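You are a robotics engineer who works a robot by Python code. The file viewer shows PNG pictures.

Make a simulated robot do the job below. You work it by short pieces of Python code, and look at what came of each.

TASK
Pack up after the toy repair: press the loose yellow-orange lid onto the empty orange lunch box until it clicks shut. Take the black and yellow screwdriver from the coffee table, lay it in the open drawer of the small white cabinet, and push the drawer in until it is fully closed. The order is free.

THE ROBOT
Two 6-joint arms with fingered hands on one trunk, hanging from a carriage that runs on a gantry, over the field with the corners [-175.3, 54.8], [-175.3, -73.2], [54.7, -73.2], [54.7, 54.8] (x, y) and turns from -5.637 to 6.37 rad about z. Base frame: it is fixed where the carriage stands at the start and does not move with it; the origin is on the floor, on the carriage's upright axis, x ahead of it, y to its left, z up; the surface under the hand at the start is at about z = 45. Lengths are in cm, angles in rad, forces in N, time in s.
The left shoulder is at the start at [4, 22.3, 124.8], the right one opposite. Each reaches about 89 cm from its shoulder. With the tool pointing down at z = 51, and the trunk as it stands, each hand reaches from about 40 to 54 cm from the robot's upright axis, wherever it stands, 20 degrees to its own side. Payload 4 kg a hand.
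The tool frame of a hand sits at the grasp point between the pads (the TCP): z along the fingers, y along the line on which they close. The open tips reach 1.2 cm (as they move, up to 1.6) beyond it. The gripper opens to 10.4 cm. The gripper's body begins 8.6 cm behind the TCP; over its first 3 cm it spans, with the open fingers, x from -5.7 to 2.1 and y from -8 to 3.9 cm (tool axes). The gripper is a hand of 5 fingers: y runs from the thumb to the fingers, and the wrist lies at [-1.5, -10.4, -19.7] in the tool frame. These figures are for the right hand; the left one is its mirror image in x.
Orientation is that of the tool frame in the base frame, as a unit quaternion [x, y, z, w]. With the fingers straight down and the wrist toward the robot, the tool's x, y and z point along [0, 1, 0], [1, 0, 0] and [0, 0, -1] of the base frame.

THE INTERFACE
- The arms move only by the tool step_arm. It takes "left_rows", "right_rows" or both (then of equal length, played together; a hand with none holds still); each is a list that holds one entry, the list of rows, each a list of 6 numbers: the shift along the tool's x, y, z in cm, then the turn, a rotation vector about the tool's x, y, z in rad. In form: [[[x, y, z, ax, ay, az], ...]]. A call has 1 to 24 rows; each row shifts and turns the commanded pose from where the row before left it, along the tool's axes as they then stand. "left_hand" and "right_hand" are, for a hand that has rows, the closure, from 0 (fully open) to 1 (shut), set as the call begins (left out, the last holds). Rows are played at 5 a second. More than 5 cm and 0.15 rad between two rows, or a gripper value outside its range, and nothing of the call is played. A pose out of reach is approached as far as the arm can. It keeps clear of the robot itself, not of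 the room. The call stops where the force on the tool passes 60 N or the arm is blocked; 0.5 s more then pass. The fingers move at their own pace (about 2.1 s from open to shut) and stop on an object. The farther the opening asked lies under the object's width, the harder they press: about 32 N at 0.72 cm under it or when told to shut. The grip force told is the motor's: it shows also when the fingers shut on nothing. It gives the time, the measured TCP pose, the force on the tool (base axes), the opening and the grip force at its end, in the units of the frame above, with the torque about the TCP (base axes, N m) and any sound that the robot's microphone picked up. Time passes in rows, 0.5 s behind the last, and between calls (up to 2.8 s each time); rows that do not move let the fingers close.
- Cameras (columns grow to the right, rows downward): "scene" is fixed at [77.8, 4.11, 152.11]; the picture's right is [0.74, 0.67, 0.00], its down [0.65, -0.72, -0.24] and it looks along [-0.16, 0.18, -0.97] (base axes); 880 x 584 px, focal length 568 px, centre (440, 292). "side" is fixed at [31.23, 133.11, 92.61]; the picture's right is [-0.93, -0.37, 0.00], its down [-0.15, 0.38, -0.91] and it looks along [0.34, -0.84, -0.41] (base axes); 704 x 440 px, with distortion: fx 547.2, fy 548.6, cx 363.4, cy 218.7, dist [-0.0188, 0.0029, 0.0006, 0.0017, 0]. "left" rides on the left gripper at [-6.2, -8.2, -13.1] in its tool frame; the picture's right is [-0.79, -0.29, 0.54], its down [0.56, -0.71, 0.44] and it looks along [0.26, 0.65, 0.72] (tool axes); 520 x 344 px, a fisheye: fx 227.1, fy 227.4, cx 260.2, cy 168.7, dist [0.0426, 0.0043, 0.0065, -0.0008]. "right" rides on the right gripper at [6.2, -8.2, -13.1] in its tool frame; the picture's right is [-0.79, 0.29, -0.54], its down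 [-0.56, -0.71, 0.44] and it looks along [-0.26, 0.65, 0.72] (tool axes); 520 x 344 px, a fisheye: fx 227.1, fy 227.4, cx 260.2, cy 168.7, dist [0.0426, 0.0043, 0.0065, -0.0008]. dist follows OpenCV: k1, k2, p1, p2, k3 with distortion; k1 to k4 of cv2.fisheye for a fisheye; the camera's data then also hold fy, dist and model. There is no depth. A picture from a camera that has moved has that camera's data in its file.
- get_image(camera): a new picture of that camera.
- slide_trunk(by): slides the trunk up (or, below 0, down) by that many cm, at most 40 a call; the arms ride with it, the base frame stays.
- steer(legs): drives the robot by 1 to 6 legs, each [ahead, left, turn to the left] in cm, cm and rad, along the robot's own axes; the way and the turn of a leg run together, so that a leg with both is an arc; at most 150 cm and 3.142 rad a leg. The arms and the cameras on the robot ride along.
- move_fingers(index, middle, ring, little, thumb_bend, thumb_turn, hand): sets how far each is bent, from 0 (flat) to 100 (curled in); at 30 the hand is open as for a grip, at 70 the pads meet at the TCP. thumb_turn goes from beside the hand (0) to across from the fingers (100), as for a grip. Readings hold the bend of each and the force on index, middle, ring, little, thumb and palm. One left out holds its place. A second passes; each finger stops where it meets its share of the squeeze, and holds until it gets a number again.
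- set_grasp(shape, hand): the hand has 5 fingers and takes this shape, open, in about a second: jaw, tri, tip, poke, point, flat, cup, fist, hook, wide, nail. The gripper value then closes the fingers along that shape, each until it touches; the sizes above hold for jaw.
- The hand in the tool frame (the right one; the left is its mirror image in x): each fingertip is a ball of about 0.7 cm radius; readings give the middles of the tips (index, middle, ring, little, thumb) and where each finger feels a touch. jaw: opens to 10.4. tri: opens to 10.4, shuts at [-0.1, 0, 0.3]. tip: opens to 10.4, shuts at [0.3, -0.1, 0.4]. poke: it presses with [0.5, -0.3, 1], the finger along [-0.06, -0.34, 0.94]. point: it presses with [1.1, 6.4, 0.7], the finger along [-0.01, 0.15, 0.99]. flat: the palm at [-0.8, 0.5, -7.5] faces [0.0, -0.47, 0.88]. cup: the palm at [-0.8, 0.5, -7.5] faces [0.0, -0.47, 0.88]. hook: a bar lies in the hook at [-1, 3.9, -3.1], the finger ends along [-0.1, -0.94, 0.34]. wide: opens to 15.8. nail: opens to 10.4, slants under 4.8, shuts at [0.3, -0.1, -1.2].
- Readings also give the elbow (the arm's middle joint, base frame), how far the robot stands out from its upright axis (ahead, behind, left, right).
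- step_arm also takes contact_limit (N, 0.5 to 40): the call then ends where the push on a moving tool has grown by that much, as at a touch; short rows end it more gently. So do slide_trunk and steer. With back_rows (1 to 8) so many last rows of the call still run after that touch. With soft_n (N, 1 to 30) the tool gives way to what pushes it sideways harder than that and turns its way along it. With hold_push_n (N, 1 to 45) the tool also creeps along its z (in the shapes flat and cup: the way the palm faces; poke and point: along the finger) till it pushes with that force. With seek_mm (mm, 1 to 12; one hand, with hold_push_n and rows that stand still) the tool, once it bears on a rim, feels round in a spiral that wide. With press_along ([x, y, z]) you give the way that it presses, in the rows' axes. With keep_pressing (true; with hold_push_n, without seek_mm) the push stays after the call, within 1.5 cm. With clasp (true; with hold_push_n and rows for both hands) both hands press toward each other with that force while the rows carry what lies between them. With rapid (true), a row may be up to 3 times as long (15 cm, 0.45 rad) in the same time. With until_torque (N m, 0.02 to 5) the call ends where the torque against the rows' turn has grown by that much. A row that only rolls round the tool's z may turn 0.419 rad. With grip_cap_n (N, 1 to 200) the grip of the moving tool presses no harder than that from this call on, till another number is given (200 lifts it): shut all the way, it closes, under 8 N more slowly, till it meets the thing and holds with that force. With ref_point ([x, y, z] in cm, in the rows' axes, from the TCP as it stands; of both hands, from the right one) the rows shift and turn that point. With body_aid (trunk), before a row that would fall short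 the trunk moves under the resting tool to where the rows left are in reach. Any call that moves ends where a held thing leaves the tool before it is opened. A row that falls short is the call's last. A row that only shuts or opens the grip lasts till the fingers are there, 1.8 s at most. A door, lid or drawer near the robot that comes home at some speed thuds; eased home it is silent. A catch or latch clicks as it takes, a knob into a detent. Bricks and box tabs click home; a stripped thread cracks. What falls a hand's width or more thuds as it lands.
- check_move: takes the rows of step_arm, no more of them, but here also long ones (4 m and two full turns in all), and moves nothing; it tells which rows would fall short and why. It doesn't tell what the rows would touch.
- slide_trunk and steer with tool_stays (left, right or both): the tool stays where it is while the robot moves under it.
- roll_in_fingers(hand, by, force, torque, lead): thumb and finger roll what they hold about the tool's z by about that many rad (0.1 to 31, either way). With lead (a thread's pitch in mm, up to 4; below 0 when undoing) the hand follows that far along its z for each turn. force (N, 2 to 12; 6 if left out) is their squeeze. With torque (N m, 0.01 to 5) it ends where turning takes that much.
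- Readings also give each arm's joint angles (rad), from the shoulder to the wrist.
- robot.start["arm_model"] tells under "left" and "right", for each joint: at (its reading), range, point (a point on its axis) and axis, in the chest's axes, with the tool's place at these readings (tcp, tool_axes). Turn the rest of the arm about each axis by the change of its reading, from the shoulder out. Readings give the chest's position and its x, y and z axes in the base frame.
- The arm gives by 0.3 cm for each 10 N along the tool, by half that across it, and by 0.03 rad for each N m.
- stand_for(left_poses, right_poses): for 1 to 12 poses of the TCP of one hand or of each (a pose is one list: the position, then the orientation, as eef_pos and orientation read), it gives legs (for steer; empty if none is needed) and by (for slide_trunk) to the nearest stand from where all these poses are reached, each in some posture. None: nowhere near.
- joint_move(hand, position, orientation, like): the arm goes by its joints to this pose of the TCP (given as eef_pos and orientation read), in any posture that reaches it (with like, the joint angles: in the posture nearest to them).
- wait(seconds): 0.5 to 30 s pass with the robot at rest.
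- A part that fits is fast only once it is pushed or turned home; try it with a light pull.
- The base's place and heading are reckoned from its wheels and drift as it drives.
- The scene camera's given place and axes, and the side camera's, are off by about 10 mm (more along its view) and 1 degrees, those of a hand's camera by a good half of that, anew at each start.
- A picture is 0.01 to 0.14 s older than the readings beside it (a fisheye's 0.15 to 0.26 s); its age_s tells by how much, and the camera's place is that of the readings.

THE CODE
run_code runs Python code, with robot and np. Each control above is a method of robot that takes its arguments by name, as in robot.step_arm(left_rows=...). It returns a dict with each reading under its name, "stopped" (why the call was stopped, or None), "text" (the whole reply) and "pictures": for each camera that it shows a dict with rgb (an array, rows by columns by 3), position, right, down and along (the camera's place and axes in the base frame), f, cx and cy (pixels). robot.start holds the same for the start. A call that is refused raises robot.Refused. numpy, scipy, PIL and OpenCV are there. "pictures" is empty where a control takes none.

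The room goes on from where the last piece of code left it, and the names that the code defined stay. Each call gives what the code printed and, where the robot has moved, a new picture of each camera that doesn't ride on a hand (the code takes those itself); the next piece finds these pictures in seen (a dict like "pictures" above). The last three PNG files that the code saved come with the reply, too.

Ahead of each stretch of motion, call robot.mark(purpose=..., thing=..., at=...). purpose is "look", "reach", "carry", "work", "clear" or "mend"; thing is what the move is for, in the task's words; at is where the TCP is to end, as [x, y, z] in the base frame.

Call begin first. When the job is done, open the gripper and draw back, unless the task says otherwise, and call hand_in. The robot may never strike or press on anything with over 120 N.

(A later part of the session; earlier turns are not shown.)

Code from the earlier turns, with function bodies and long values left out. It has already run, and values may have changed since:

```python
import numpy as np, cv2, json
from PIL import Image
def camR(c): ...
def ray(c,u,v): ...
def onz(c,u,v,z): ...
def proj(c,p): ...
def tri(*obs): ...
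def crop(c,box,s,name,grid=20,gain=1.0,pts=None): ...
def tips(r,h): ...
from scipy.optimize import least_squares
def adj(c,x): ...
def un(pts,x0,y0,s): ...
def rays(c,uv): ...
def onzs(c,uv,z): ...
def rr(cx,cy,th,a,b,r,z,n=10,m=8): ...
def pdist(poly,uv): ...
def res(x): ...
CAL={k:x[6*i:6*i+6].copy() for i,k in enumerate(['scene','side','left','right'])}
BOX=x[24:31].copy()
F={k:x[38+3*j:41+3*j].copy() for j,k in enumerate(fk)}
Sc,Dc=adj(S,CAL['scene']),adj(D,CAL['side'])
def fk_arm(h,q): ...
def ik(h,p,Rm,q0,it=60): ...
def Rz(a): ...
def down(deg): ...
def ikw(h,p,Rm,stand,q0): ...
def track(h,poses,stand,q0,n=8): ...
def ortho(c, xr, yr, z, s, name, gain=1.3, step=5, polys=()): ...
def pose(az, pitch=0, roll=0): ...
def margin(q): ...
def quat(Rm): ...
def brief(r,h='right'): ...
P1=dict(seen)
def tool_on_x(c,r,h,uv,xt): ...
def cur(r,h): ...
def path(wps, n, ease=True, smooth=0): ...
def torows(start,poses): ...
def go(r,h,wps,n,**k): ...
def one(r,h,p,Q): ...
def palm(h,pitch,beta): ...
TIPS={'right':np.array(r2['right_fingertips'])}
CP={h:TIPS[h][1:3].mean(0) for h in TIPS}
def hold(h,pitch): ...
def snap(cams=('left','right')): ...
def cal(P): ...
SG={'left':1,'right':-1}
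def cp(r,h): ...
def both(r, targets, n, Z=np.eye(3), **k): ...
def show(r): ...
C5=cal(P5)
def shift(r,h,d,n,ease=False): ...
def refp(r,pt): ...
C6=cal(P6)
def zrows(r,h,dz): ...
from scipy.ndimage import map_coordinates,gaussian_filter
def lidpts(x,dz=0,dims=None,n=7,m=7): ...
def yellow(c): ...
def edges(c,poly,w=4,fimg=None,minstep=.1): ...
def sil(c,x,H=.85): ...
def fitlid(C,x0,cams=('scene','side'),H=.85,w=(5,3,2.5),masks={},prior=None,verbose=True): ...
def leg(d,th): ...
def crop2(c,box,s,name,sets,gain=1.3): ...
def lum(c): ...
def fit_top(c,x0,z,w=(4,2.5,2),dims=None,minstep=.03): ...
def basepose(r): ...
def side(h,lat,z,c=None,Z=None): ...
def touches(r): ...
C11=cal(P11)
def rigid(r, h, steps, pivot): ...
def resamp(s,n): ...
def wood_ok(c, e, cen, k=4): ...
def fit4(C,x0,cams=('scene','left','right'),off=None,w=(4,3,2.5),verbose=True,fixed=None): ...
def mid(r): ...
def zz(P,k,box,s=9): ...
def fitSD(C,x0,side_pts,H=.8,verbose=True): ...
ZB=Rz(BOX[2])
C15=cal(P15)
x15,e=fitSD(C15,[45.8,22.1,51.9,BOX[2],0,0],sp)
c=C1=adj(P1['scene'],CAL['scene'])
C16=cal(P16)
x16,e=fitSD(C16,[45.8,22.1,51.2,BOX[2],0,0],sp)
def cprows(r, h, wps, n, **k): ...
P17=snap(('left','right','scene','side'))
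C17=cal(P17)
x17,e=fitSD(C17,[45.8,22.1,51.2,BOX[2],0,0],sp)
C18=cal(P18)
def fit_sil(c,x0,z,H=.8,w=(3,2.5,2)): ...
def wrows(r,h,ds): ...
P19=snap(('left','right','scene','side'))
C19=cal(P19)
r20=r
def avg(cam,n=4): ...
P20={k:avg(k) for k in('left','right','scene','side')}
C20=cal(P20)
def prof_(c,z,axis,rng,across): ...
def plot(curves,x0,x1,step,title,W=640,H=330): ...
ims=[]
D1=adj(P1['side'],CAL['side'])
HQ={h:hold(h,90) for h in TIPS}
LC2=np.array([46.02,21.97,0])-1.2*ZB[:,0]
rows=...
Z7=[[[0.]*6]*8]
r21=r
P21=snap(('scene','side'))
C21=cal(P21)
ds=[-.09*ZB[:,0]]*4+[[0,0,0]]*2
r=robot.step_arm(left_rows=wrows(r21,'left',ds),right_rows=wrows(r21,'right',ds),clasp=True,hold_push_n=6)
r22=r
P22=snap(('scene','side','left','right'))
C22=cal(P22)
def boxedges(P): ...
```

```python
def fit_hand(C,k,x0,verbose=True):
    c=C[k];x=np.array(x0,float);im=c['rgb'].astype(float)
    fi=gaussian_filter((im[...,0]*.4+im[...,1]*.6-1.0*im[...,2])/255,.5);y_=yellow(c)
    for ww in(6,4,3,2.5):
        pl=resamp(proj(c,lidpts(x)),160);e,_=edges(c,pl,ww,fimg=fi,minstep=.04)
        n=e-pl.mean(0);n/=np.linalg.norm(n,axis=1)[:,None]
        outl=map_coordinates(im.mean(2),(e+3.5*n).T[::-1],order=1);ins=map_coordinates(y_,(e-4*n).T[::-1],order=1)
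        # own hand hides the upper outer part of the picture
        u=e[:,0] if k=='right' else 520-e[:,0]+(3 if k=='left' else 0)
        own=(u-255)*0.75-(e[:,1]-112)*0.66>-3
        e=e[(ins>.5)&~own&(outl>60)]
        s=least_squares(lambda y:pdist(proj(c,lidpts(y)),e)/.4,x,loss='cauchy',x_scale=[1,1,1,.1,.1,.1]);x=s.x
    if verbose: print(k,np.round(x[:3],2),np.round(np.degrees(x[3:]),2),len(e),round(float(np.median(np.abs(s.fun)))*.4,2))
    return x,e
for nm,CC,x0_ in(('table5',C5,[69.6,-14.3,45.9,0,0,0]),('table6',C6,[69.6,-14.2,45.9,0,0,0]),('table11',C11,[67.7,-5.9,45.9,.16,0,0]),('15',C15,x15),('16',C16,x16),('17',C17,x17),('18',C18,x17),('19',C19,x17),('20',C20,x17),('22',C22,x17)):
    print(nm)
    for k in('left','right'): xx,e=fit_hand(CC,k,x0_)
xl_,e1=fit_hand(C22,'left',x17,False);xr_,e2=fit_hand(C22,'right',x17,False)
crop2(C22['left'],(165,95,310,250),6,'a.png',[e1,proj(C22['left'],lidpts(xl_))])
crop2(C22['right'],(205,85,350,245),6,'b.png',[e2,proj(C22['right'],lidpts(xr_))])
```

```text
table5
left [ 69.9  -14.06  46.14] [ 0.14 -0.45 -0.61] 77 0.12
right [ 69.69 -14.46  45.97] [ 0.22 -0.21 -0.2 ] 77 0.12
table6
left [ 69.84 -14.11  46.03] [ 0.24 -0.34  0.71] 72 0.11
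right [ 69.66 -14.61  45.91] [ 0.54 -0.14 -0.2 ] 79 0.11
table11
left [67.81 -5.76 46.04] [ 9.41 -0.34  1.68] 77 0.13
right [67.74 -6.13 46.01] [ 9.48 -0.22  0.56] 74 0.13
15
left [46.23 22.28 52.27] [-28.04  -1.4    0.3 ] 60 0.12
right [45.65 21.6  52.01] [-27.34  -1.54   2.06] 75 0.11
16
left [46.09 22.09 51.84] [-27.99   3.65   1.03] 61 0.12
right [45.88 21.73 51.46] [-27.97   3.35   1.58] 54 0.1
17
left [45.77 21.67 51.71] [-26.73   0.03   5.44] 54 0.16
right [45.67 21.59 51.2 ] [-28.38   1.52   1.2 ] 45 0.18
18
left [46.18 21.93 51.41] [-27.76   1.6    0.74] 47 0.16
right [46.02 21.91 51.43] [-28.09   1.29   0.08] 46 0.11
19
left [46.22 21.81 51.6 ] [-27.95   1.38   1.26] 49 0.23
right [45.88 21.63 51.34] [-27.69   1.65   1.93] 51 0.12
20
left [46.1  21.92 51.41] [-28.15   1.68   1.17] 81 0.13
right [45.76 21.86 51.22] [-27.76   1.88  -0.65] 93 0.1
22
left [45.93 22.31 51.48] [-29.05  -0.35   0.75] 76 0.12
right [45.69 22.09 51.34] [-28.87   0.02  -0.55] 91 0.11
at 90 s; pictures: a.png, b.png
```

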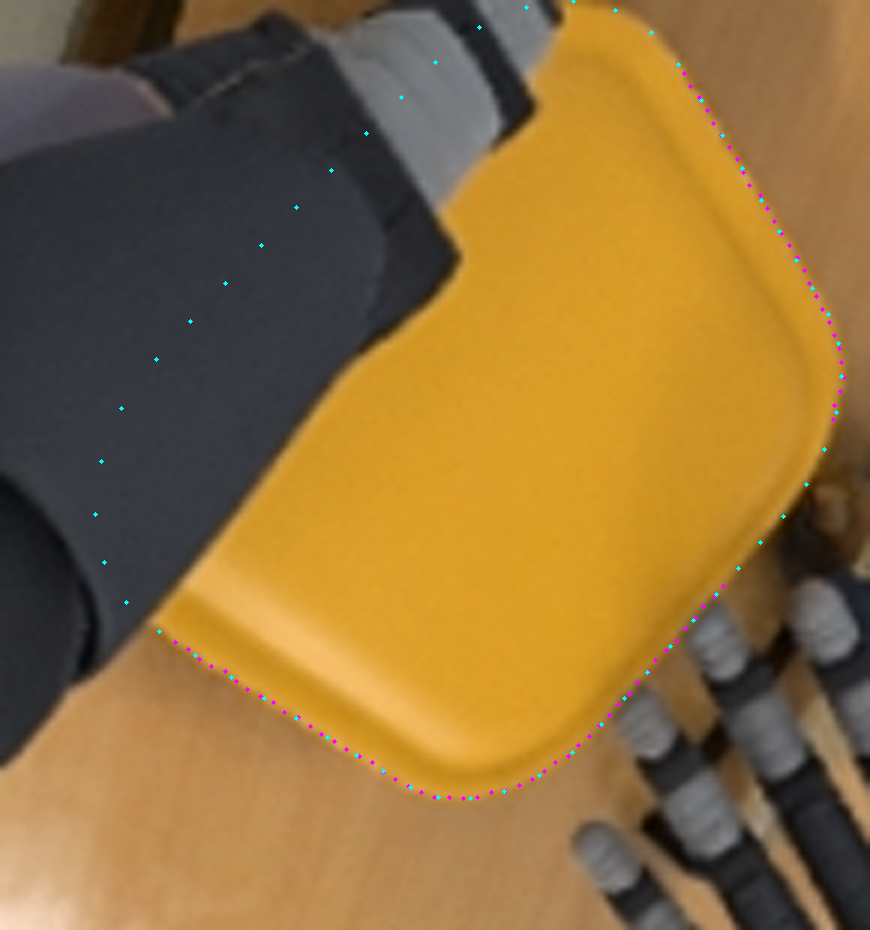

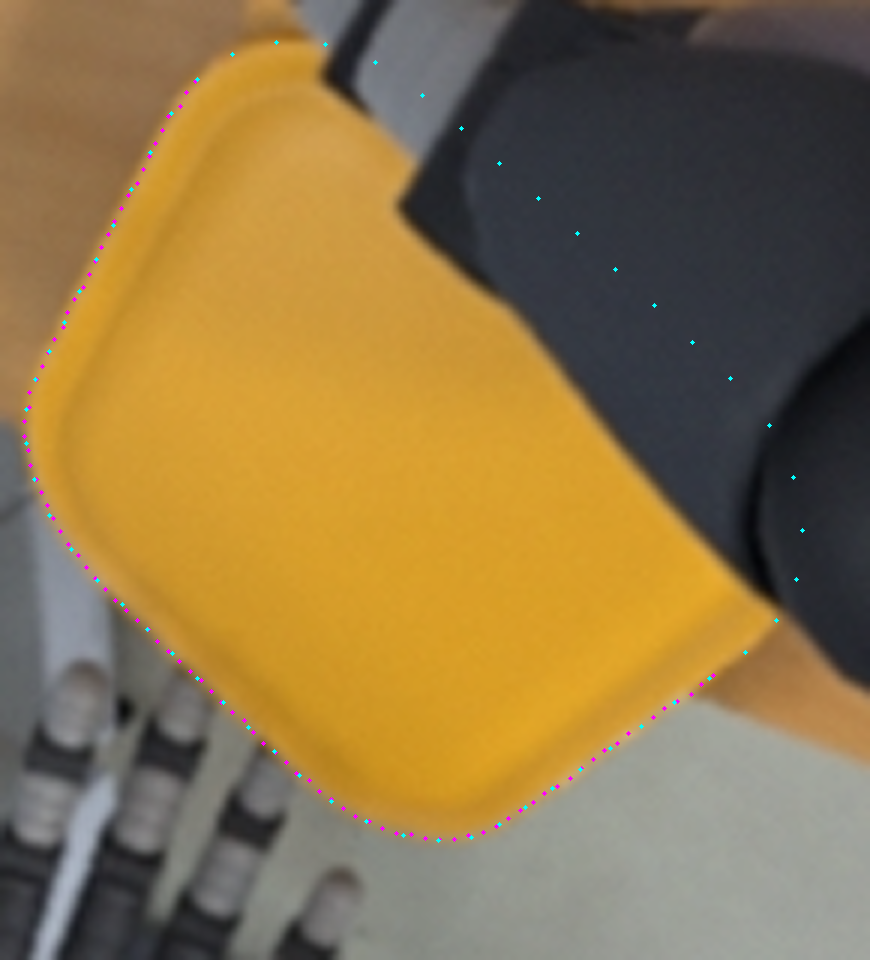

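```python
robot.mark(purpose='work',thing='yellow-orange lid on the orange lunch box',at=[42.5,18,60])
dd=np.array([0,0,-.13])-.04*ZB[:,0]
ds=[[0,0,0]]*3+[dd]*7+[[0,0,0]]*3
r=robot.step_arm(left_rows=wrows(r22,'left',ds),right_rows=wrows(r22,'right',ds),clasp=True,hold_push_n=14);show(r);r23=r
print([l for l in r['text'].split('\n') if not l.startswith(('left_','right_'))])
print('moved (box axes)',ZB.T@(mid(r23)-mid(r22)));touches(r)
P23=snap(('scene','side','left','right'));C23=cal(P23)
crop(C23['scene'],(315,188,435,300),8,'a.png',grid=10,gain=1.3)
crop(C23['side'],(440,150,545,230),10,'b.png',grid=10,gain=1.3)
fit_sil(C23['scene'],[45.8,22.1,BOX[2]],51.35);print(boxedges(P23))
for k in('left','right'): fit_hand(C23,k,x17)
```

```text
stopped None t 92.8 {'left_mean force': [6.61, 13.25, 7.16], 'left_touch': [None, [1.0, 10.56, -1.55], [3.5, 9.66, -1.77], None, None], 'right_mean force': [-7.72, -13.16, 9.11], 'right_touch': [None, [-1.19, 10.53, -1.38], [-3.55, 9.59, -1.8], None, None], 'heard': 'snap'}
left tips [[49.9, 29.41, 50.48], [47.6, 30.7, 50.37]] F [6.9, 13.5, 6.8] ff [0.1, 12.0, 2.3, 0.1, 0.1, 0.0] loc [[1.05, 10.64, -2.0], [3.49, 9.68, -2.33]]
right tips [[42.03, 14.83, 50.52], [39.66, 16.03, 50.4]] F [-7.1, -12.8, 8.3] ff [0.0, 12.7, 2.1, 0.1, 0.0, 0.0] loc [[-0.94, 10.45, -1.85], [-3.45, 9.71, -2.32]]
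['clock: 92.8', "left joints allow a turn about the tool's z of: [1.222, -1.222]", "right joints allow a turn about the tool's z of: [1.047, -1.396]", 'trunk travel left (down, up): [-34.4, 45.6]', 'robot x, y, heading: [5.02, 45.56, -0.517]', 'stands out: [51.4, 9.4, 29.5, 29.3]', 'chest position: [4.9, 45.35, 117.03]', 'chest axes: [[0.8696, -0.4938, 0.0006], [0.4938, 0.8696, -0.0001], [-0.0005, 0.0004, 1.0]]', 'heard: snap']
moved (box axes) [ 0.215 -0.143 -0.682]
left 1 offset [-0.16 -0.43  0.07] down angle -9.0
left 2 offset [-0.23 -0.51 -0.02] down angle 2.0
right 1 offset [ 0.11  0.49 -0.19] down angle 20.0
right 2 offset [0.21 0.5  0.05] down angle -5.0
gap [16.56 16.68]
[45.81 22.09] -28.97 97 0.31
[453.64, 529.02]
left [45.92 22.16 51.03] [-28.37  -0.6    0.43] 80 0.13
right [45.62 22.   50.95] [-28.67  -0.49  -0.19] 89 0.12
at 93 s; pictures: scene, side, a.png, b.png
```

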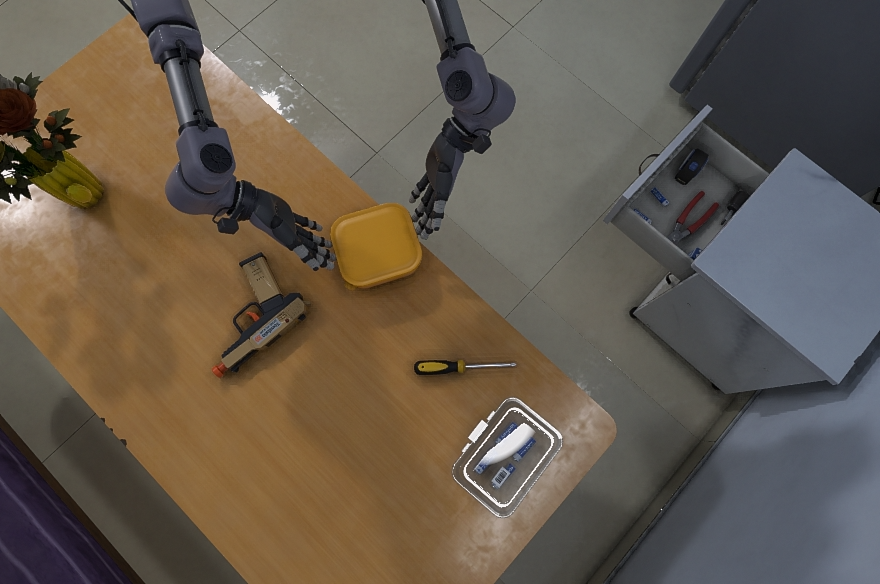

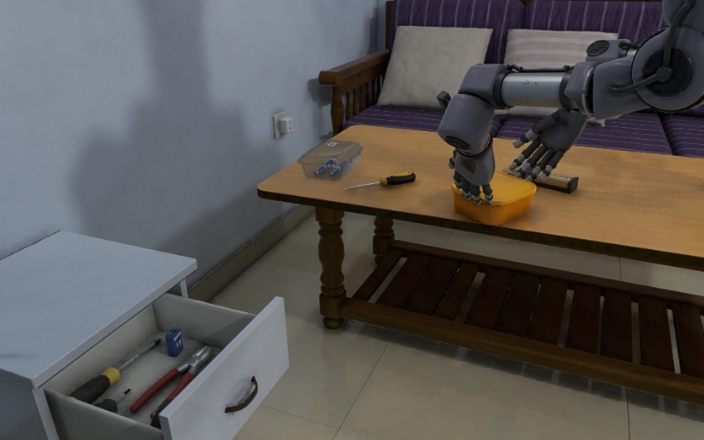

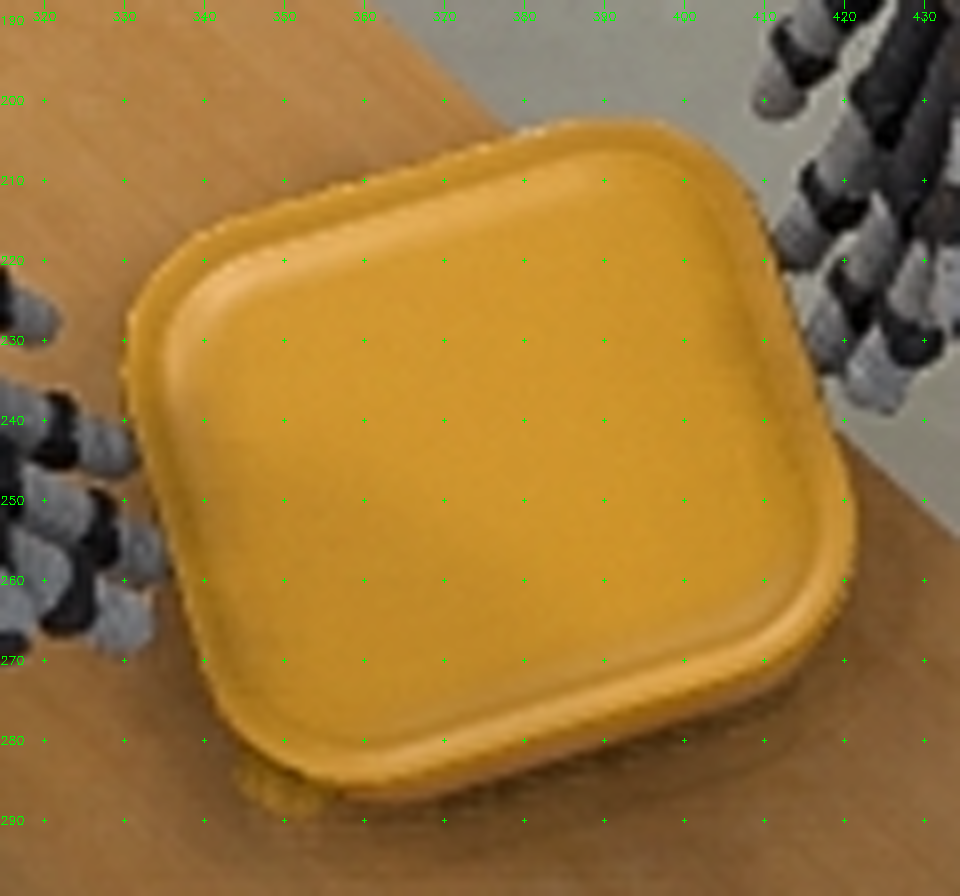

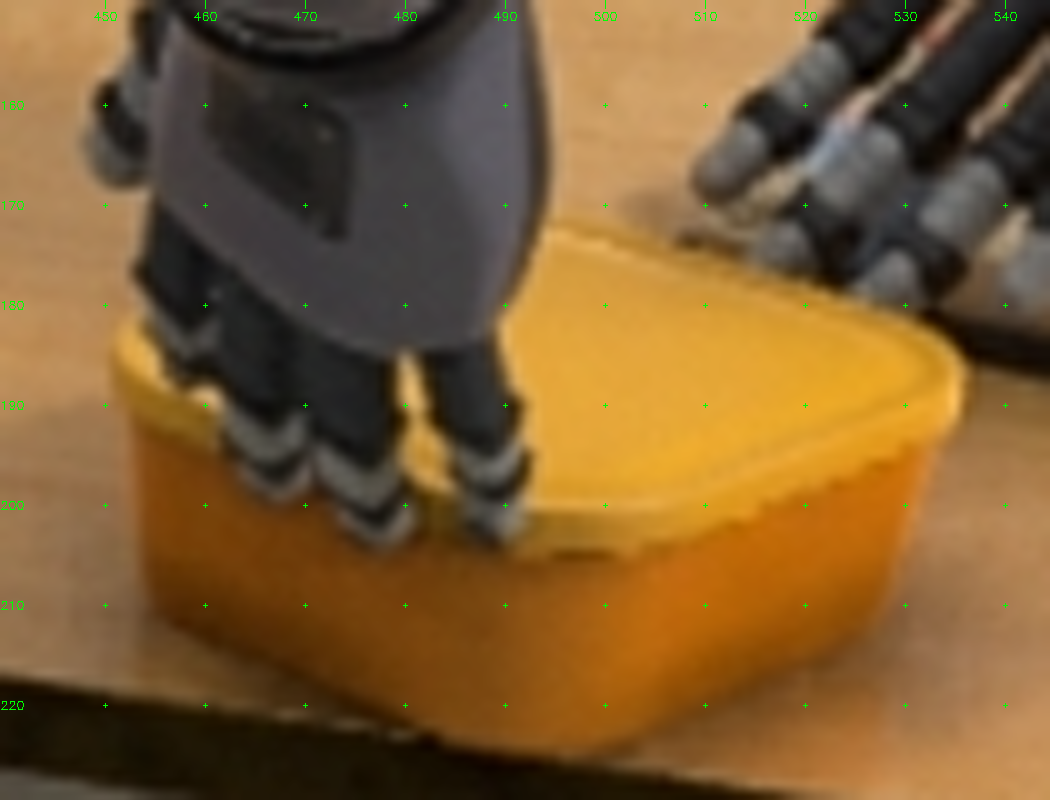

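```python
robot.mark(purpose='clear',thing='orange lunch box',at=[55,32.7,64])
b,hd=basepose(r23);ZH=Rz(hd)
SDdir=np.array([np.cos(np.radians(45)),np.sin(np.radians(45)),0]);G=np.array([66.56,10.8,0])+5.0*SDdir
b3=np.array([20.,27.]);dB=np.r_[b3-b,0]
goal={'left':(G-dB+[0,0,64],pose(-45)),'right':(np.r_[b,0]+ZH@[46,-24,77],ZH@pose(0))}
rows={}
for h in SG:
    p,Q=cur(r23,h);o=SG[h]*ZB[:,1]
    first=[(p+o*a+[0,0,z],Q) for a,z in((.5,.15),(1.3,.3),(2.4,.9),(3.3,2.5))]
    rest=path([first[-1],(goal[h][0],goal[h][1])],19)
    rest=[(pp+np.array([0,0,3.5*np.sin(np.pi*min(1,(i+1)/19)**.7)]),QQ) for i,(pp,QQ) in enumerate(rest)]
    P_=first+rest;rows[h+'_rows']=torows((p,Q),P_)
    print(h,[round(float((pp+np.array(r23[h+'_fingertips'])@QQ.T)[:,2].min()),1) for pp,QQ in P_])
t=robot.check_move(**rows)['text'];print(t);assert 'short' not in t
r=robot.step_arm(**rows);show(r);r24=r
P24=snap(('scene','side','left'));C24=cal(P24)
crop(C24['side'],(440,150,545,230),10,'b.png',grid=10,gain=1.3)
crop(C24['left'],(0,0,520,344),2,'a.png',gain=1.2,pts=proj(C24['left'],[F['hole'],F['tip']]))
```

```text
left [50.5, 50.7, 51.3, 52.9, 54.4, 55.3, 56.2, 57.0, 57.8, 58.7, 59.6, 60.5, 61.5, 62.4, 63.3, 64.1, 64.8, 65.5, 65.9, 66.2, 66.3, 66.2, 66.0]
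right [50.5, 50.7, 51.3, 52.9, 54.7, 56.1, 57.4, 58.9, 60.4, 62.0, 63.7, 65.4, 67.2, 69.0, 70.8, 72.5, 74.1, 75.6, 76.7, 77.6, 78.3, 78.7, 78.8]
left hand would fall short: row 18, 19, 20, 21, 22, 23 (row 18: the arm would meet the robot's body; short by 0.3 cm and 0.07 rad; another posture of the arm reaches the last pose; with body_aid the robot looks for a place from which the rows are in reach)
left fingertips at the last pose, as now bent (base frame): [[60.1, 24.4, 66.0], [62.6, 25.4, 65.5], [63.7, 27.8, 65.6], [63.8, 31.2, 66.5], [55.5, 25.6, 68.4]]
right fingertips at the last pose, as now bent (base frame): [[42.2, -1.9, 78.2], [41.8, -4.5, 77.4], [39.8, -6.3, 77.8], [36.8, -7.4, 79.1], [40.0, 2.1, 80.7]]
Traceback (most recent call last):
  File "code58", line 15, in <module>
    t=robot.check_move(**rows)['text'];print(t);assert 'short' not in t
                                                       ^^^^^^^^^^^^^^^^
AssertionError
at 93 s; pictures: scene, side
```

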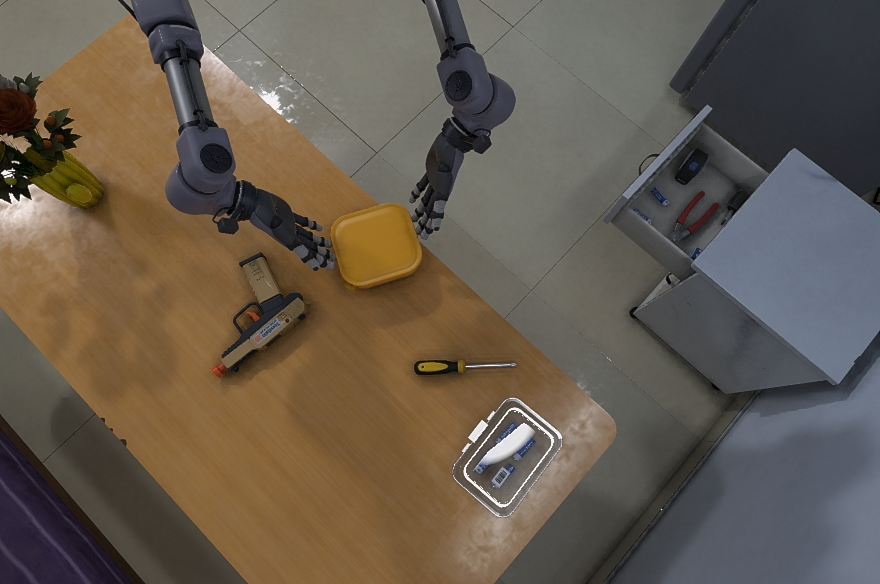

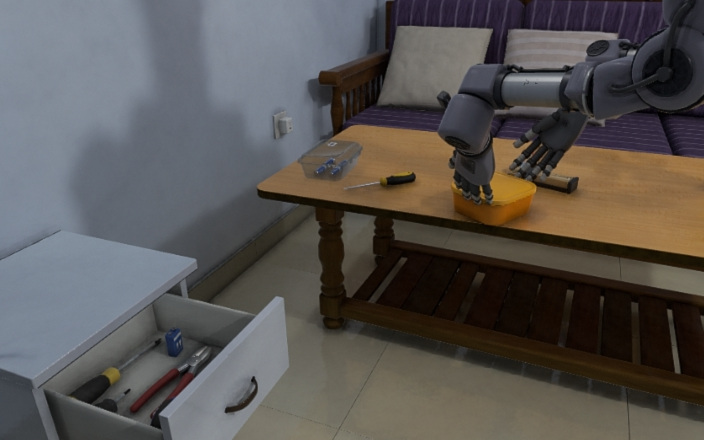

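```python
b3=np.array([18.,22.5]);dB=np.r_[b3-b,0]
goal['left']=(G-dB+[0,0,64],pose(-45))
robot.mark(purpose='clear',thing='orange lunch box',at=[float(v) for v in np.round(goal['left'][0],1)])
rows={}
for h in SG:
    p,Q=cur(r23,h);o=SG[h]*ZB[:,1]
    first=[(p+o*a+[0,0,z],Q) for a,z in((.5,.15),(1.3,.3),(2.4,.9),(3.3,2.5))]
    rest=path([first[-1],(goal[h][0],goal[h][1])],19)
    rest=[(pp+np.array([0,0,2.5*np.sin(np.pi*min(1,(i+1)/19)**.7)]),QQ) for i,(pp,QQ) in enumerate(rest)]
    rows[h+'_rows']=torows((p,Q),first+rest)
t=robot.check_move(**rows)['text'];print(t);assert 'short' not in t
r=robot.step_arm(**rows);show(r);r24=r
P24=snap(('scene','side','left'));C24=cal(P24)
crop(C24['side'],(440,150,545,230),10,'b.png',grid=10,gain=1.3)
crop(C24['left'],(0,0,520,344),2,'a.png',gain=1.2,pts=proj(C24['left'],[F['hole'],F['tip']]))
```

```text
every row is in reach
left fingertips at the last pose, as now bent (base frame): [[62.2, 28.9, 65.7], [64.6, 29.9, 65.2], [65.8, 32.3, 65.3], [65.9, 35.7, 66.2], [57.6, 30.1, 68.1]]
right fingertips at the last pose, as now bent (base frame): [[42.2, -1.9, 78.2], [41.7, -4.5, 77.4], [39.8, -6.3, 77.8], [36.8, -7.5, 79.0], [40.0, 2.1, 80.7]]
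stopped None t 97.8 {}
left tips [[64.75, 29.89, 65.32], [65.88, 32.39, 65.55]] F [0.9, -1.0, -0.7] ff [0.0, 0.1, 0.0, 0.1, 0.0, 0.0] loc [[1.05, 10.64, -2.0], [3.59, 9.65, -2.39]]
right tips [[41.9, -4.58, 77.48], [39.65, -6.19, 77.48]] F [0.1, -0.5, 0.3] ff [0.0, 0.0, 0.0, 0.0, 0.0, 0.1] loc [[-1.0, 10.71, -1.92], [-3.49, 9.51, -2.05]]
at 98 s; pictures: scene, side, b.png, a.png
```

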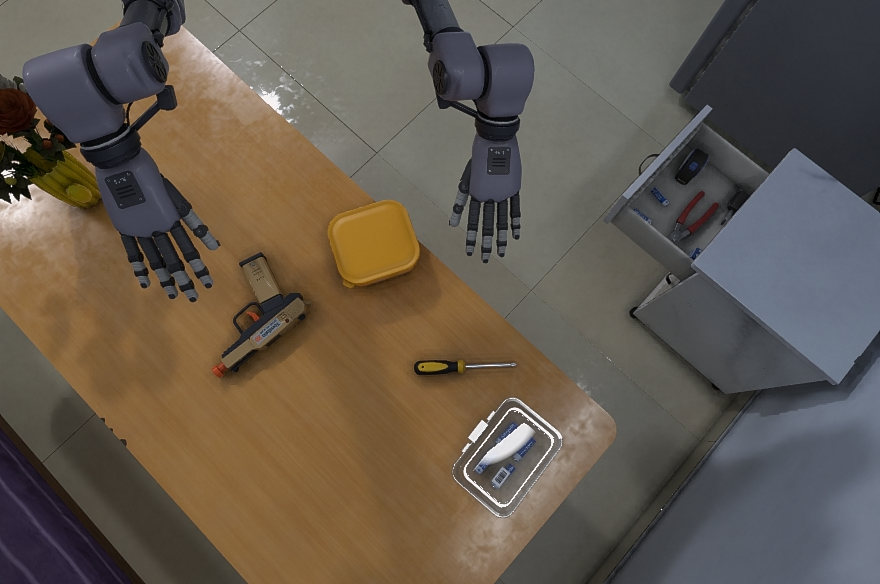

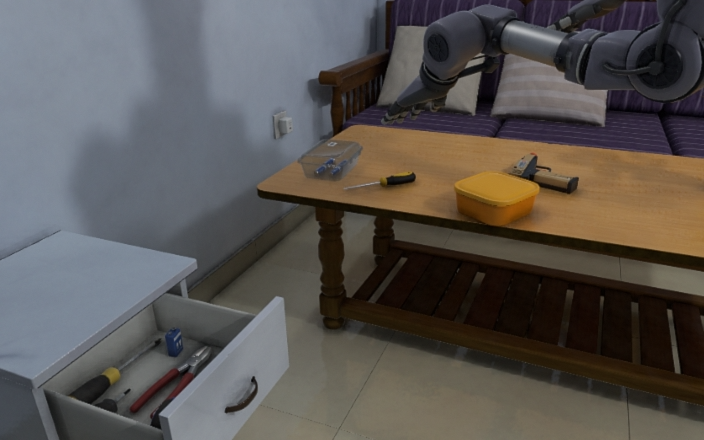

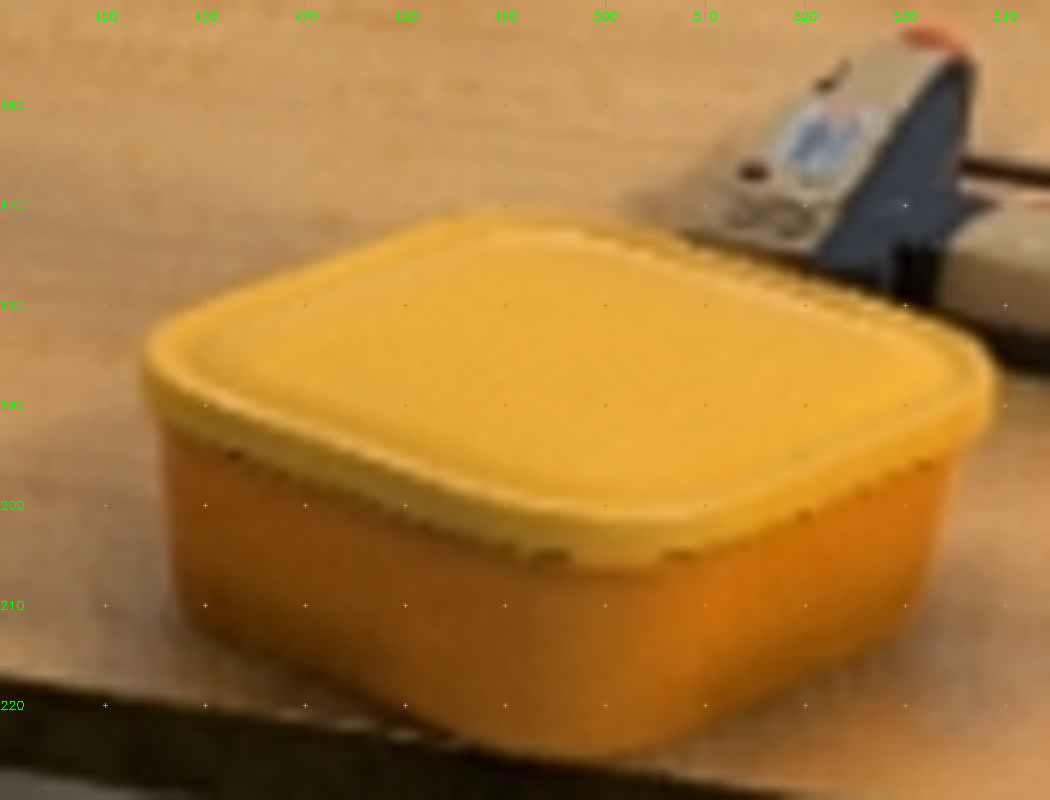

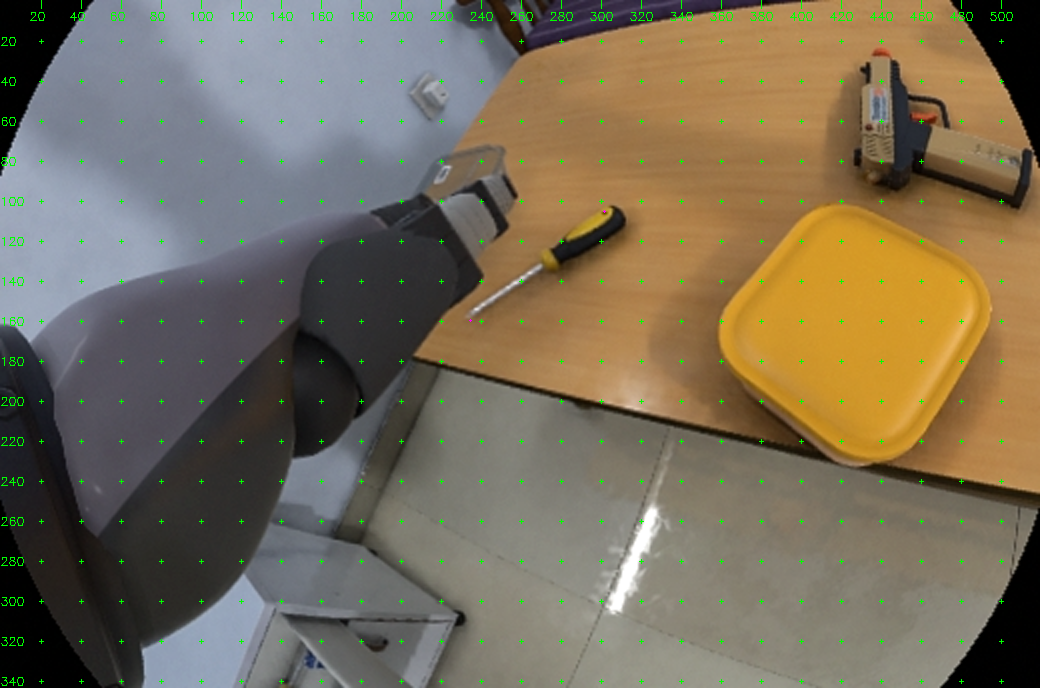

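```python
robot.mark(purpose='reach',thing='black and yellow screwdriver',at=[70.1,14.3,46.5])
r=robot.set_grasp(shape='tri',hand='left')
b,hd=basepose(r);d=(G-np.array(r['left_eef_pos']))[:2]
r=robot.steer(legs=[leg(Rz(-hd)[:2,:2]@d,0)]);brief(r,'left');r25=r
P25=snap(('scene','side','left'));C25=cal(P25)
crop(C25['left'],(200,100,460,344),4,'a.png',gain=1.2,pts=np.r_[proj(C25['left'],[F['hole'],F['tip']]),proj(C25['left'],tips(r,'left'))])
crop(C25['scene'],(340,280,540,440),5,'b.png',gain=1.3,pts=proj(C25['scene'],tips(r,'left')))
```

```text
stopped None | t 101.2
  eef_pos [70.13, 14.54, 63.17]
  orientation [0.926, 0.377, -0.023, 0.014]
  wrist_force [-0.9, 0.1, 0.6]
  torque [0.01, 0.03, -0.01]
  grip_width 9.91
  grasp_force 0.0
  finger forces [0.1, 0.1, 0.0, 0.0, 0.0, 0.0]
  fingertips [[-1.09, 5.69, 0.39], [1.0, 5.95, 0.37], [2.58, -0.73, -5.45], [4.25, -1.03, -6.18], [-0.04, -5.98, 0.12]]
  bend [31.0, 30.0, 95.0, 96.0, 17.0, 98.0]
  joint angles [0.044, -0.145, 0.0, 1.66, 0.101, -1.089, -0.321]
  base [18.27, 23.22, -0.514] chest [18.45, 23.08, 117.02]
at 101 s; pictures: scene, side, a.png, b.png
```

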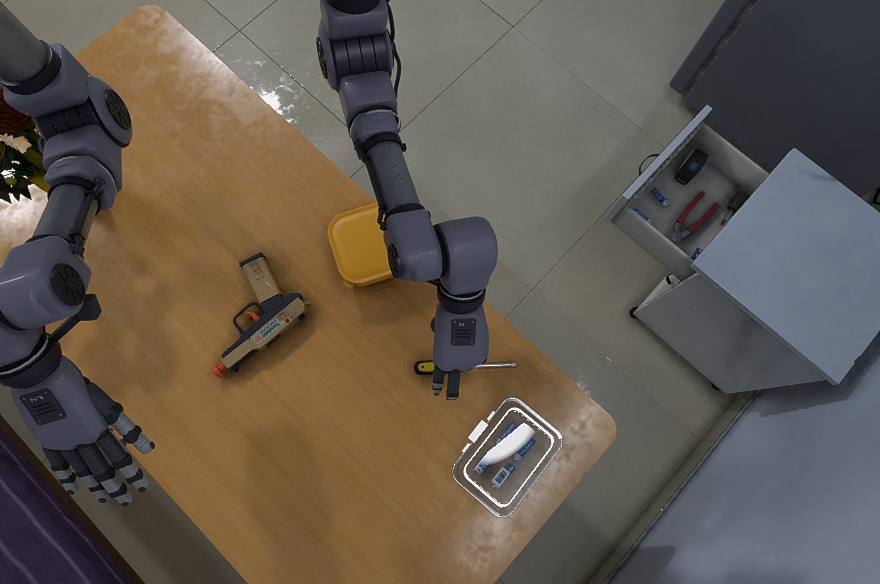

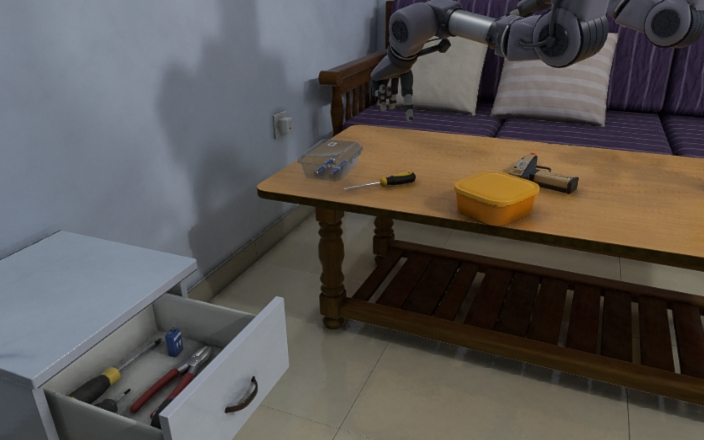

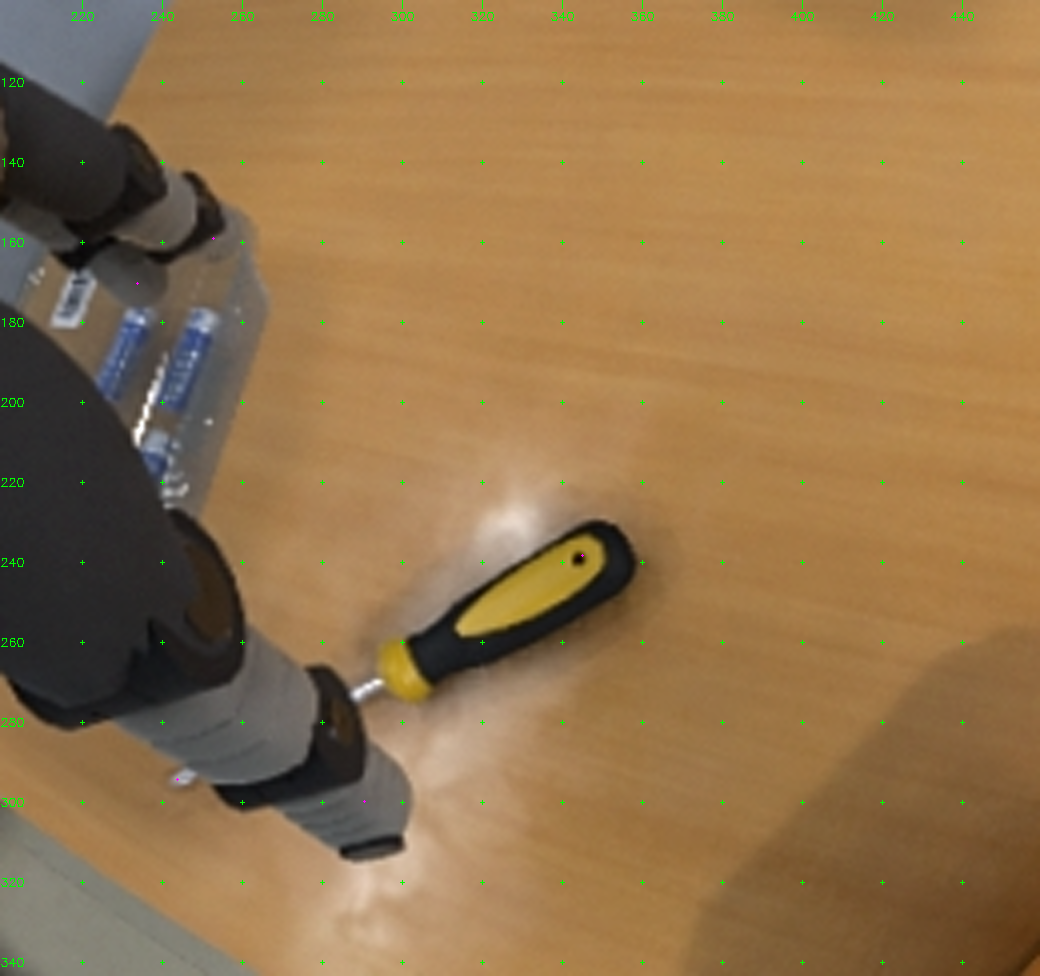

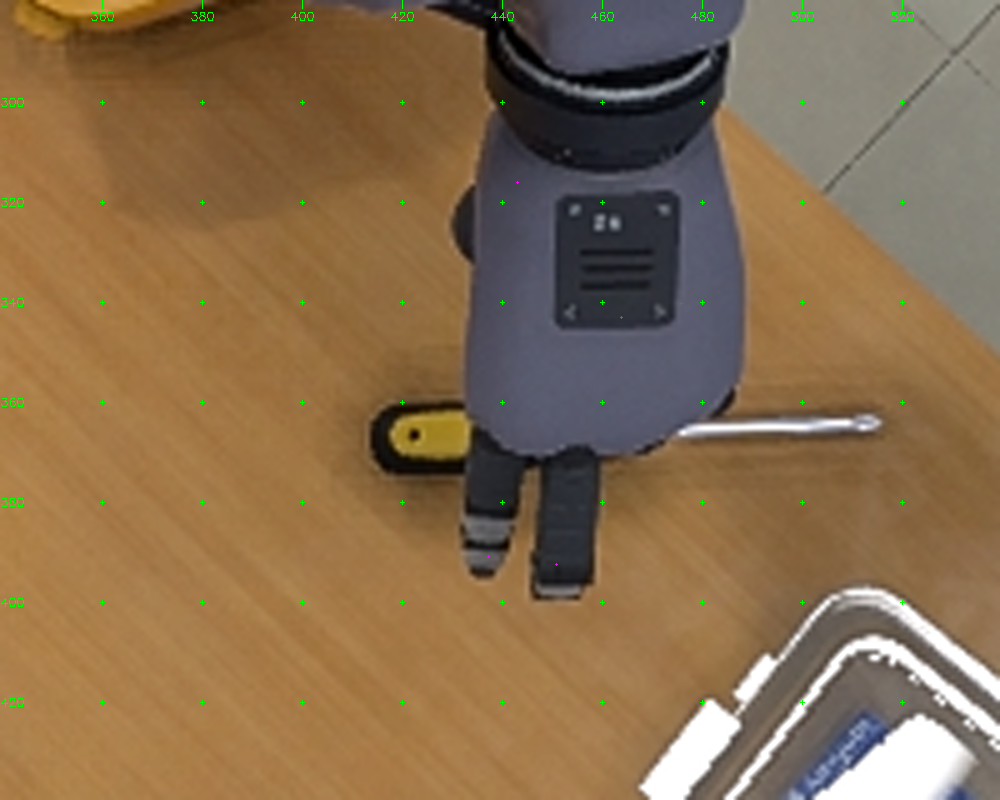

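```python
c=C25['left'];hole=onz(c,344.2,239,47.55);col=onz(c,301,267,46.3);print(hole,F['hole'],col,onz(Sc,460.5,365.8,46.3))
G=np.array([70.15,14.45,0])
r=robot.slide_trunk(by=-10)
rows=go(r,'left',[(G+[0,0,49.5],pose(-45)),(G+[0,0,46.75],pose(-45))],8)
rows[0]+=[[0.]*6]
t=robot.check_move(left_rows=rows)['text'];print(t[:60]);assert 'short' not in t
r=robot.step_arm(left_rows=rows,left_hand=.48,contact_limit=5);brief(r,'left');r26=r;print(tips(r,'left'))
P26=snap(('scene','side','left'));C26=cal(P26)
crop(C26['left'],(160,80,400,300),4,'a.png',gain=1.2,pts=proj(C26['left'],tips(r,'left')))
crop(C26['side'],(335,130,455,205),8,'b.png',gain=1.3,pts=proj(C26['side'],tips(r,'left')))
```

```text
[67.744 11.95  47.55 ] [67.634 11.856 47.578] [72.622 17.052 46.3  ] [72.52  16.864 46.3  ]
every row is in reach
left fingertips at the last pose, as n
stopped None | t 106.0
  eef_pos [69.97, 14.47, 46.64]
  orientation [0.923, 0.385, 0.0, 0.002]
  wrist_force [0.6, -0.4, 0.0]
  torque [0.0, -0.01, -0.01]
  grip_width 5.34
  grasp_force 0.0
  finger forces [0.1, 0.0, 0.0, 0.0, 0.0, 0.0]
  fingertips [[-0.83, 3.46, 0.33], [0.96, 3.37, 0.51], [2.58, -0.73, -5.45], [4.25, -1.03, -6.18], [0.03, -3.49, 0.26]]
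  bend [49.0, 49.0, 95.0, 96.0, 49.0, 100.0]
  joint angles [0.056, -0.148, 0.0, 1.424, 0.045, -0.859, -0.323]
  base [18.28, 23.21, -0.514] chest [18.44, 22.94, 107.13]
   left joints allow a turn about the tool's z of [1.745, -0.175]
[[71.845 11.445 46.324]
 [73.041 12.779 46.141]
 [71.258 16.837 52.083]
 [72.219 18.238 52.81 ]
 [67.512 16.946 46.367]]
at 106 s; pictures: scene, side, a.png, b.png
```

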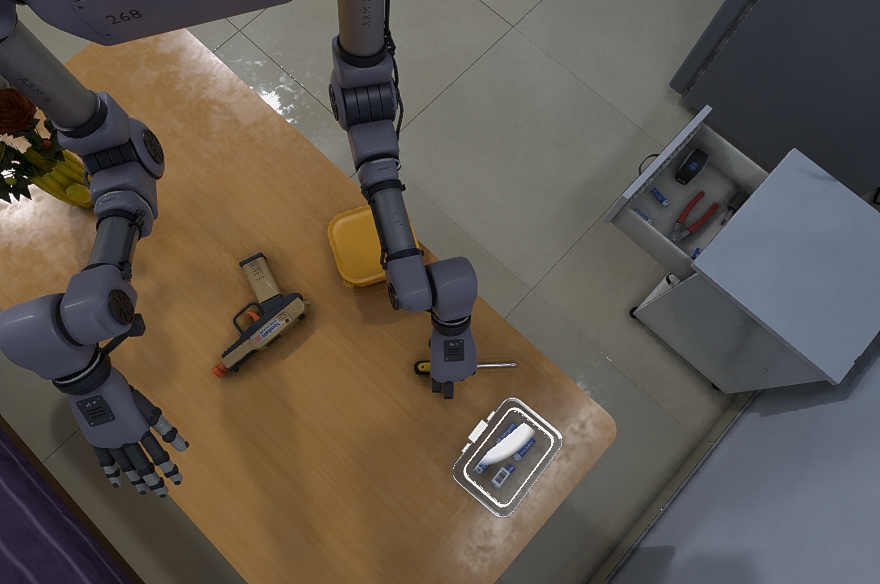

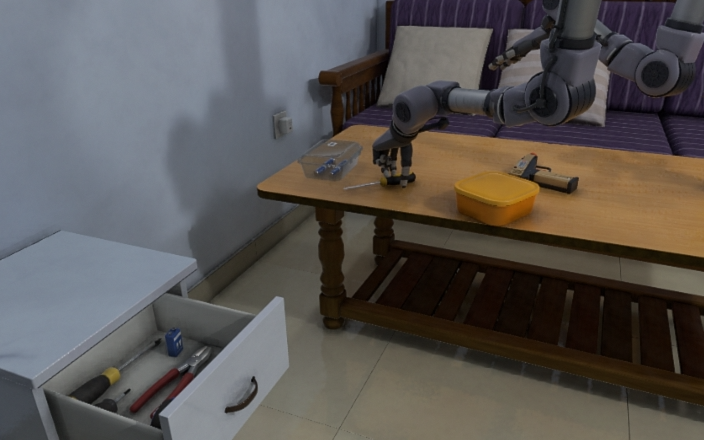

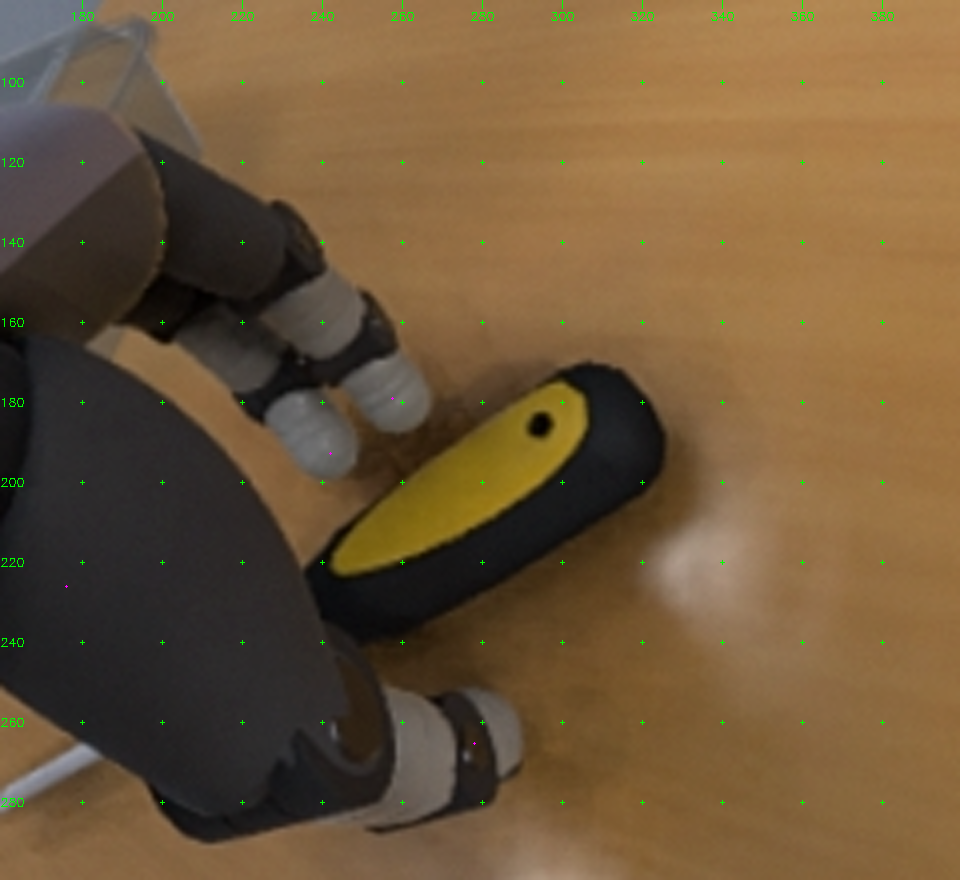

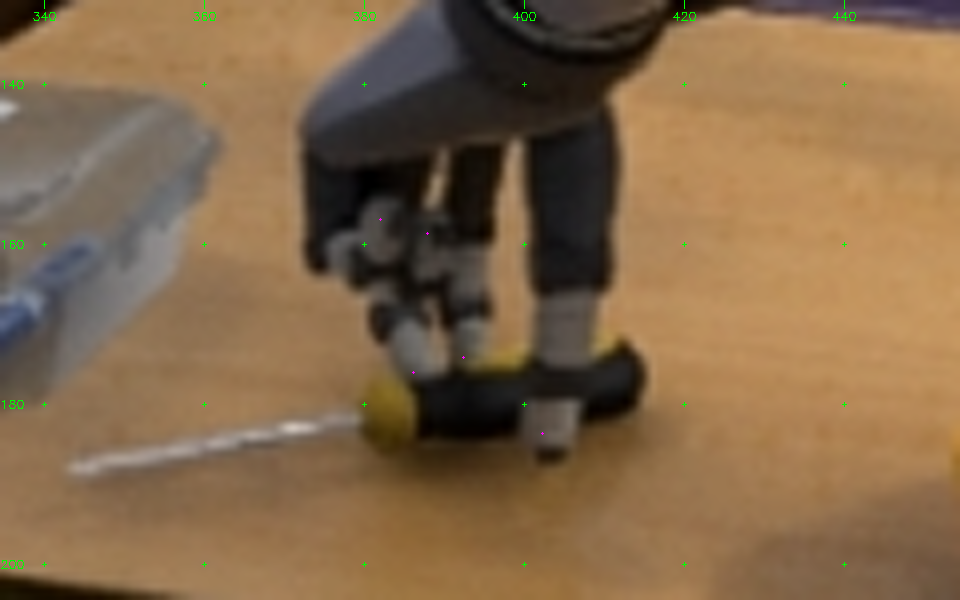

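```python
r=robot.step_arm(left_rows=[[[0.]*6]*4],left_hand=1.0,grip_cap_n=20);brief(r,'left');r27=r
if 1.8<r['left_grip_width']<3.2 and r['left_grasp_force']>10:
    robot.mark(purpose='carry',thing='black and yellow screwdriver',at=[82.5,75.4,31.5])
    p,Q=cur(r,'left')
    rows=go(r,'left',[(p+[0,0,4],Q),(p+[1.0,3.0,11],pose(-37))],8,smooth=2)
    t=robot.check_move(left_rows=rows)['text'];print(t[:60]);assert 'short' not in t
    r=robot.step_arm(left_rows=rows);brief(r,'left');r28=r
P28=snap(('scene','side','left'));C28=cal(P28)
crop(C28['left'],(120,100,380,344),4,'a.png',gain=1.2,pts=proj(C28['left'],tips(r,'left')))
crop(C28['side'],(315,90,455,205),7,'b.png',gain=1.3,pts=proj(C28['side'],tips(r,'left')))
crop(C28['scene'],(400,310,560,400),6,'c.png',gain=1.3,pts=proj(C28['scene'],tips(r,'left')))
```

```text
stopped None | t 108.3
  eef_pos [70.02, 14.45, 46.68]
  orientation [0.923, 0.385, 0.0, 0.002]
  wrist_force [-0.5, 0.6, 1.7]
  torque [0.05, -0.01, -0.02]
  grip_width 1.76
  grasp_force 19.7
  finger forces [9.3, 8.3, 0.0, 0.1, 17.6, 0.0]
  fingertips [[-0.69, 1.52, 0.45], [0.92, 1.36, 0.32], [2.56, -0.67, -6.04], [4.22, -0.96, -6.73], [0.13, -2.08, 0.28]]
  bend [64.0, 66.0, 99.0, 100.0, 60.0, 100.0]
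  joint angles [0.054, -0.148, 0.0, 1.428, 0.045, -0.86, -0.323]
  base [18.28, 23.21, -0.514] chest [18.43, 22.96, 107.13]
   left_mean force [-0.02, -0.12, 0.33]
   left_touch [[-0.72, 1.12, 0.23], [1.04, 0.89, 0.21], None, None, [0.0, -1.56, 0.5]]
   right_mean force [0.02, 0.0, 0.04]
   left joints allow a turn about the tool's z of [1.745, -0.175]
at 108 s; pictures: scene, side, a.png, b.png, c.png
```

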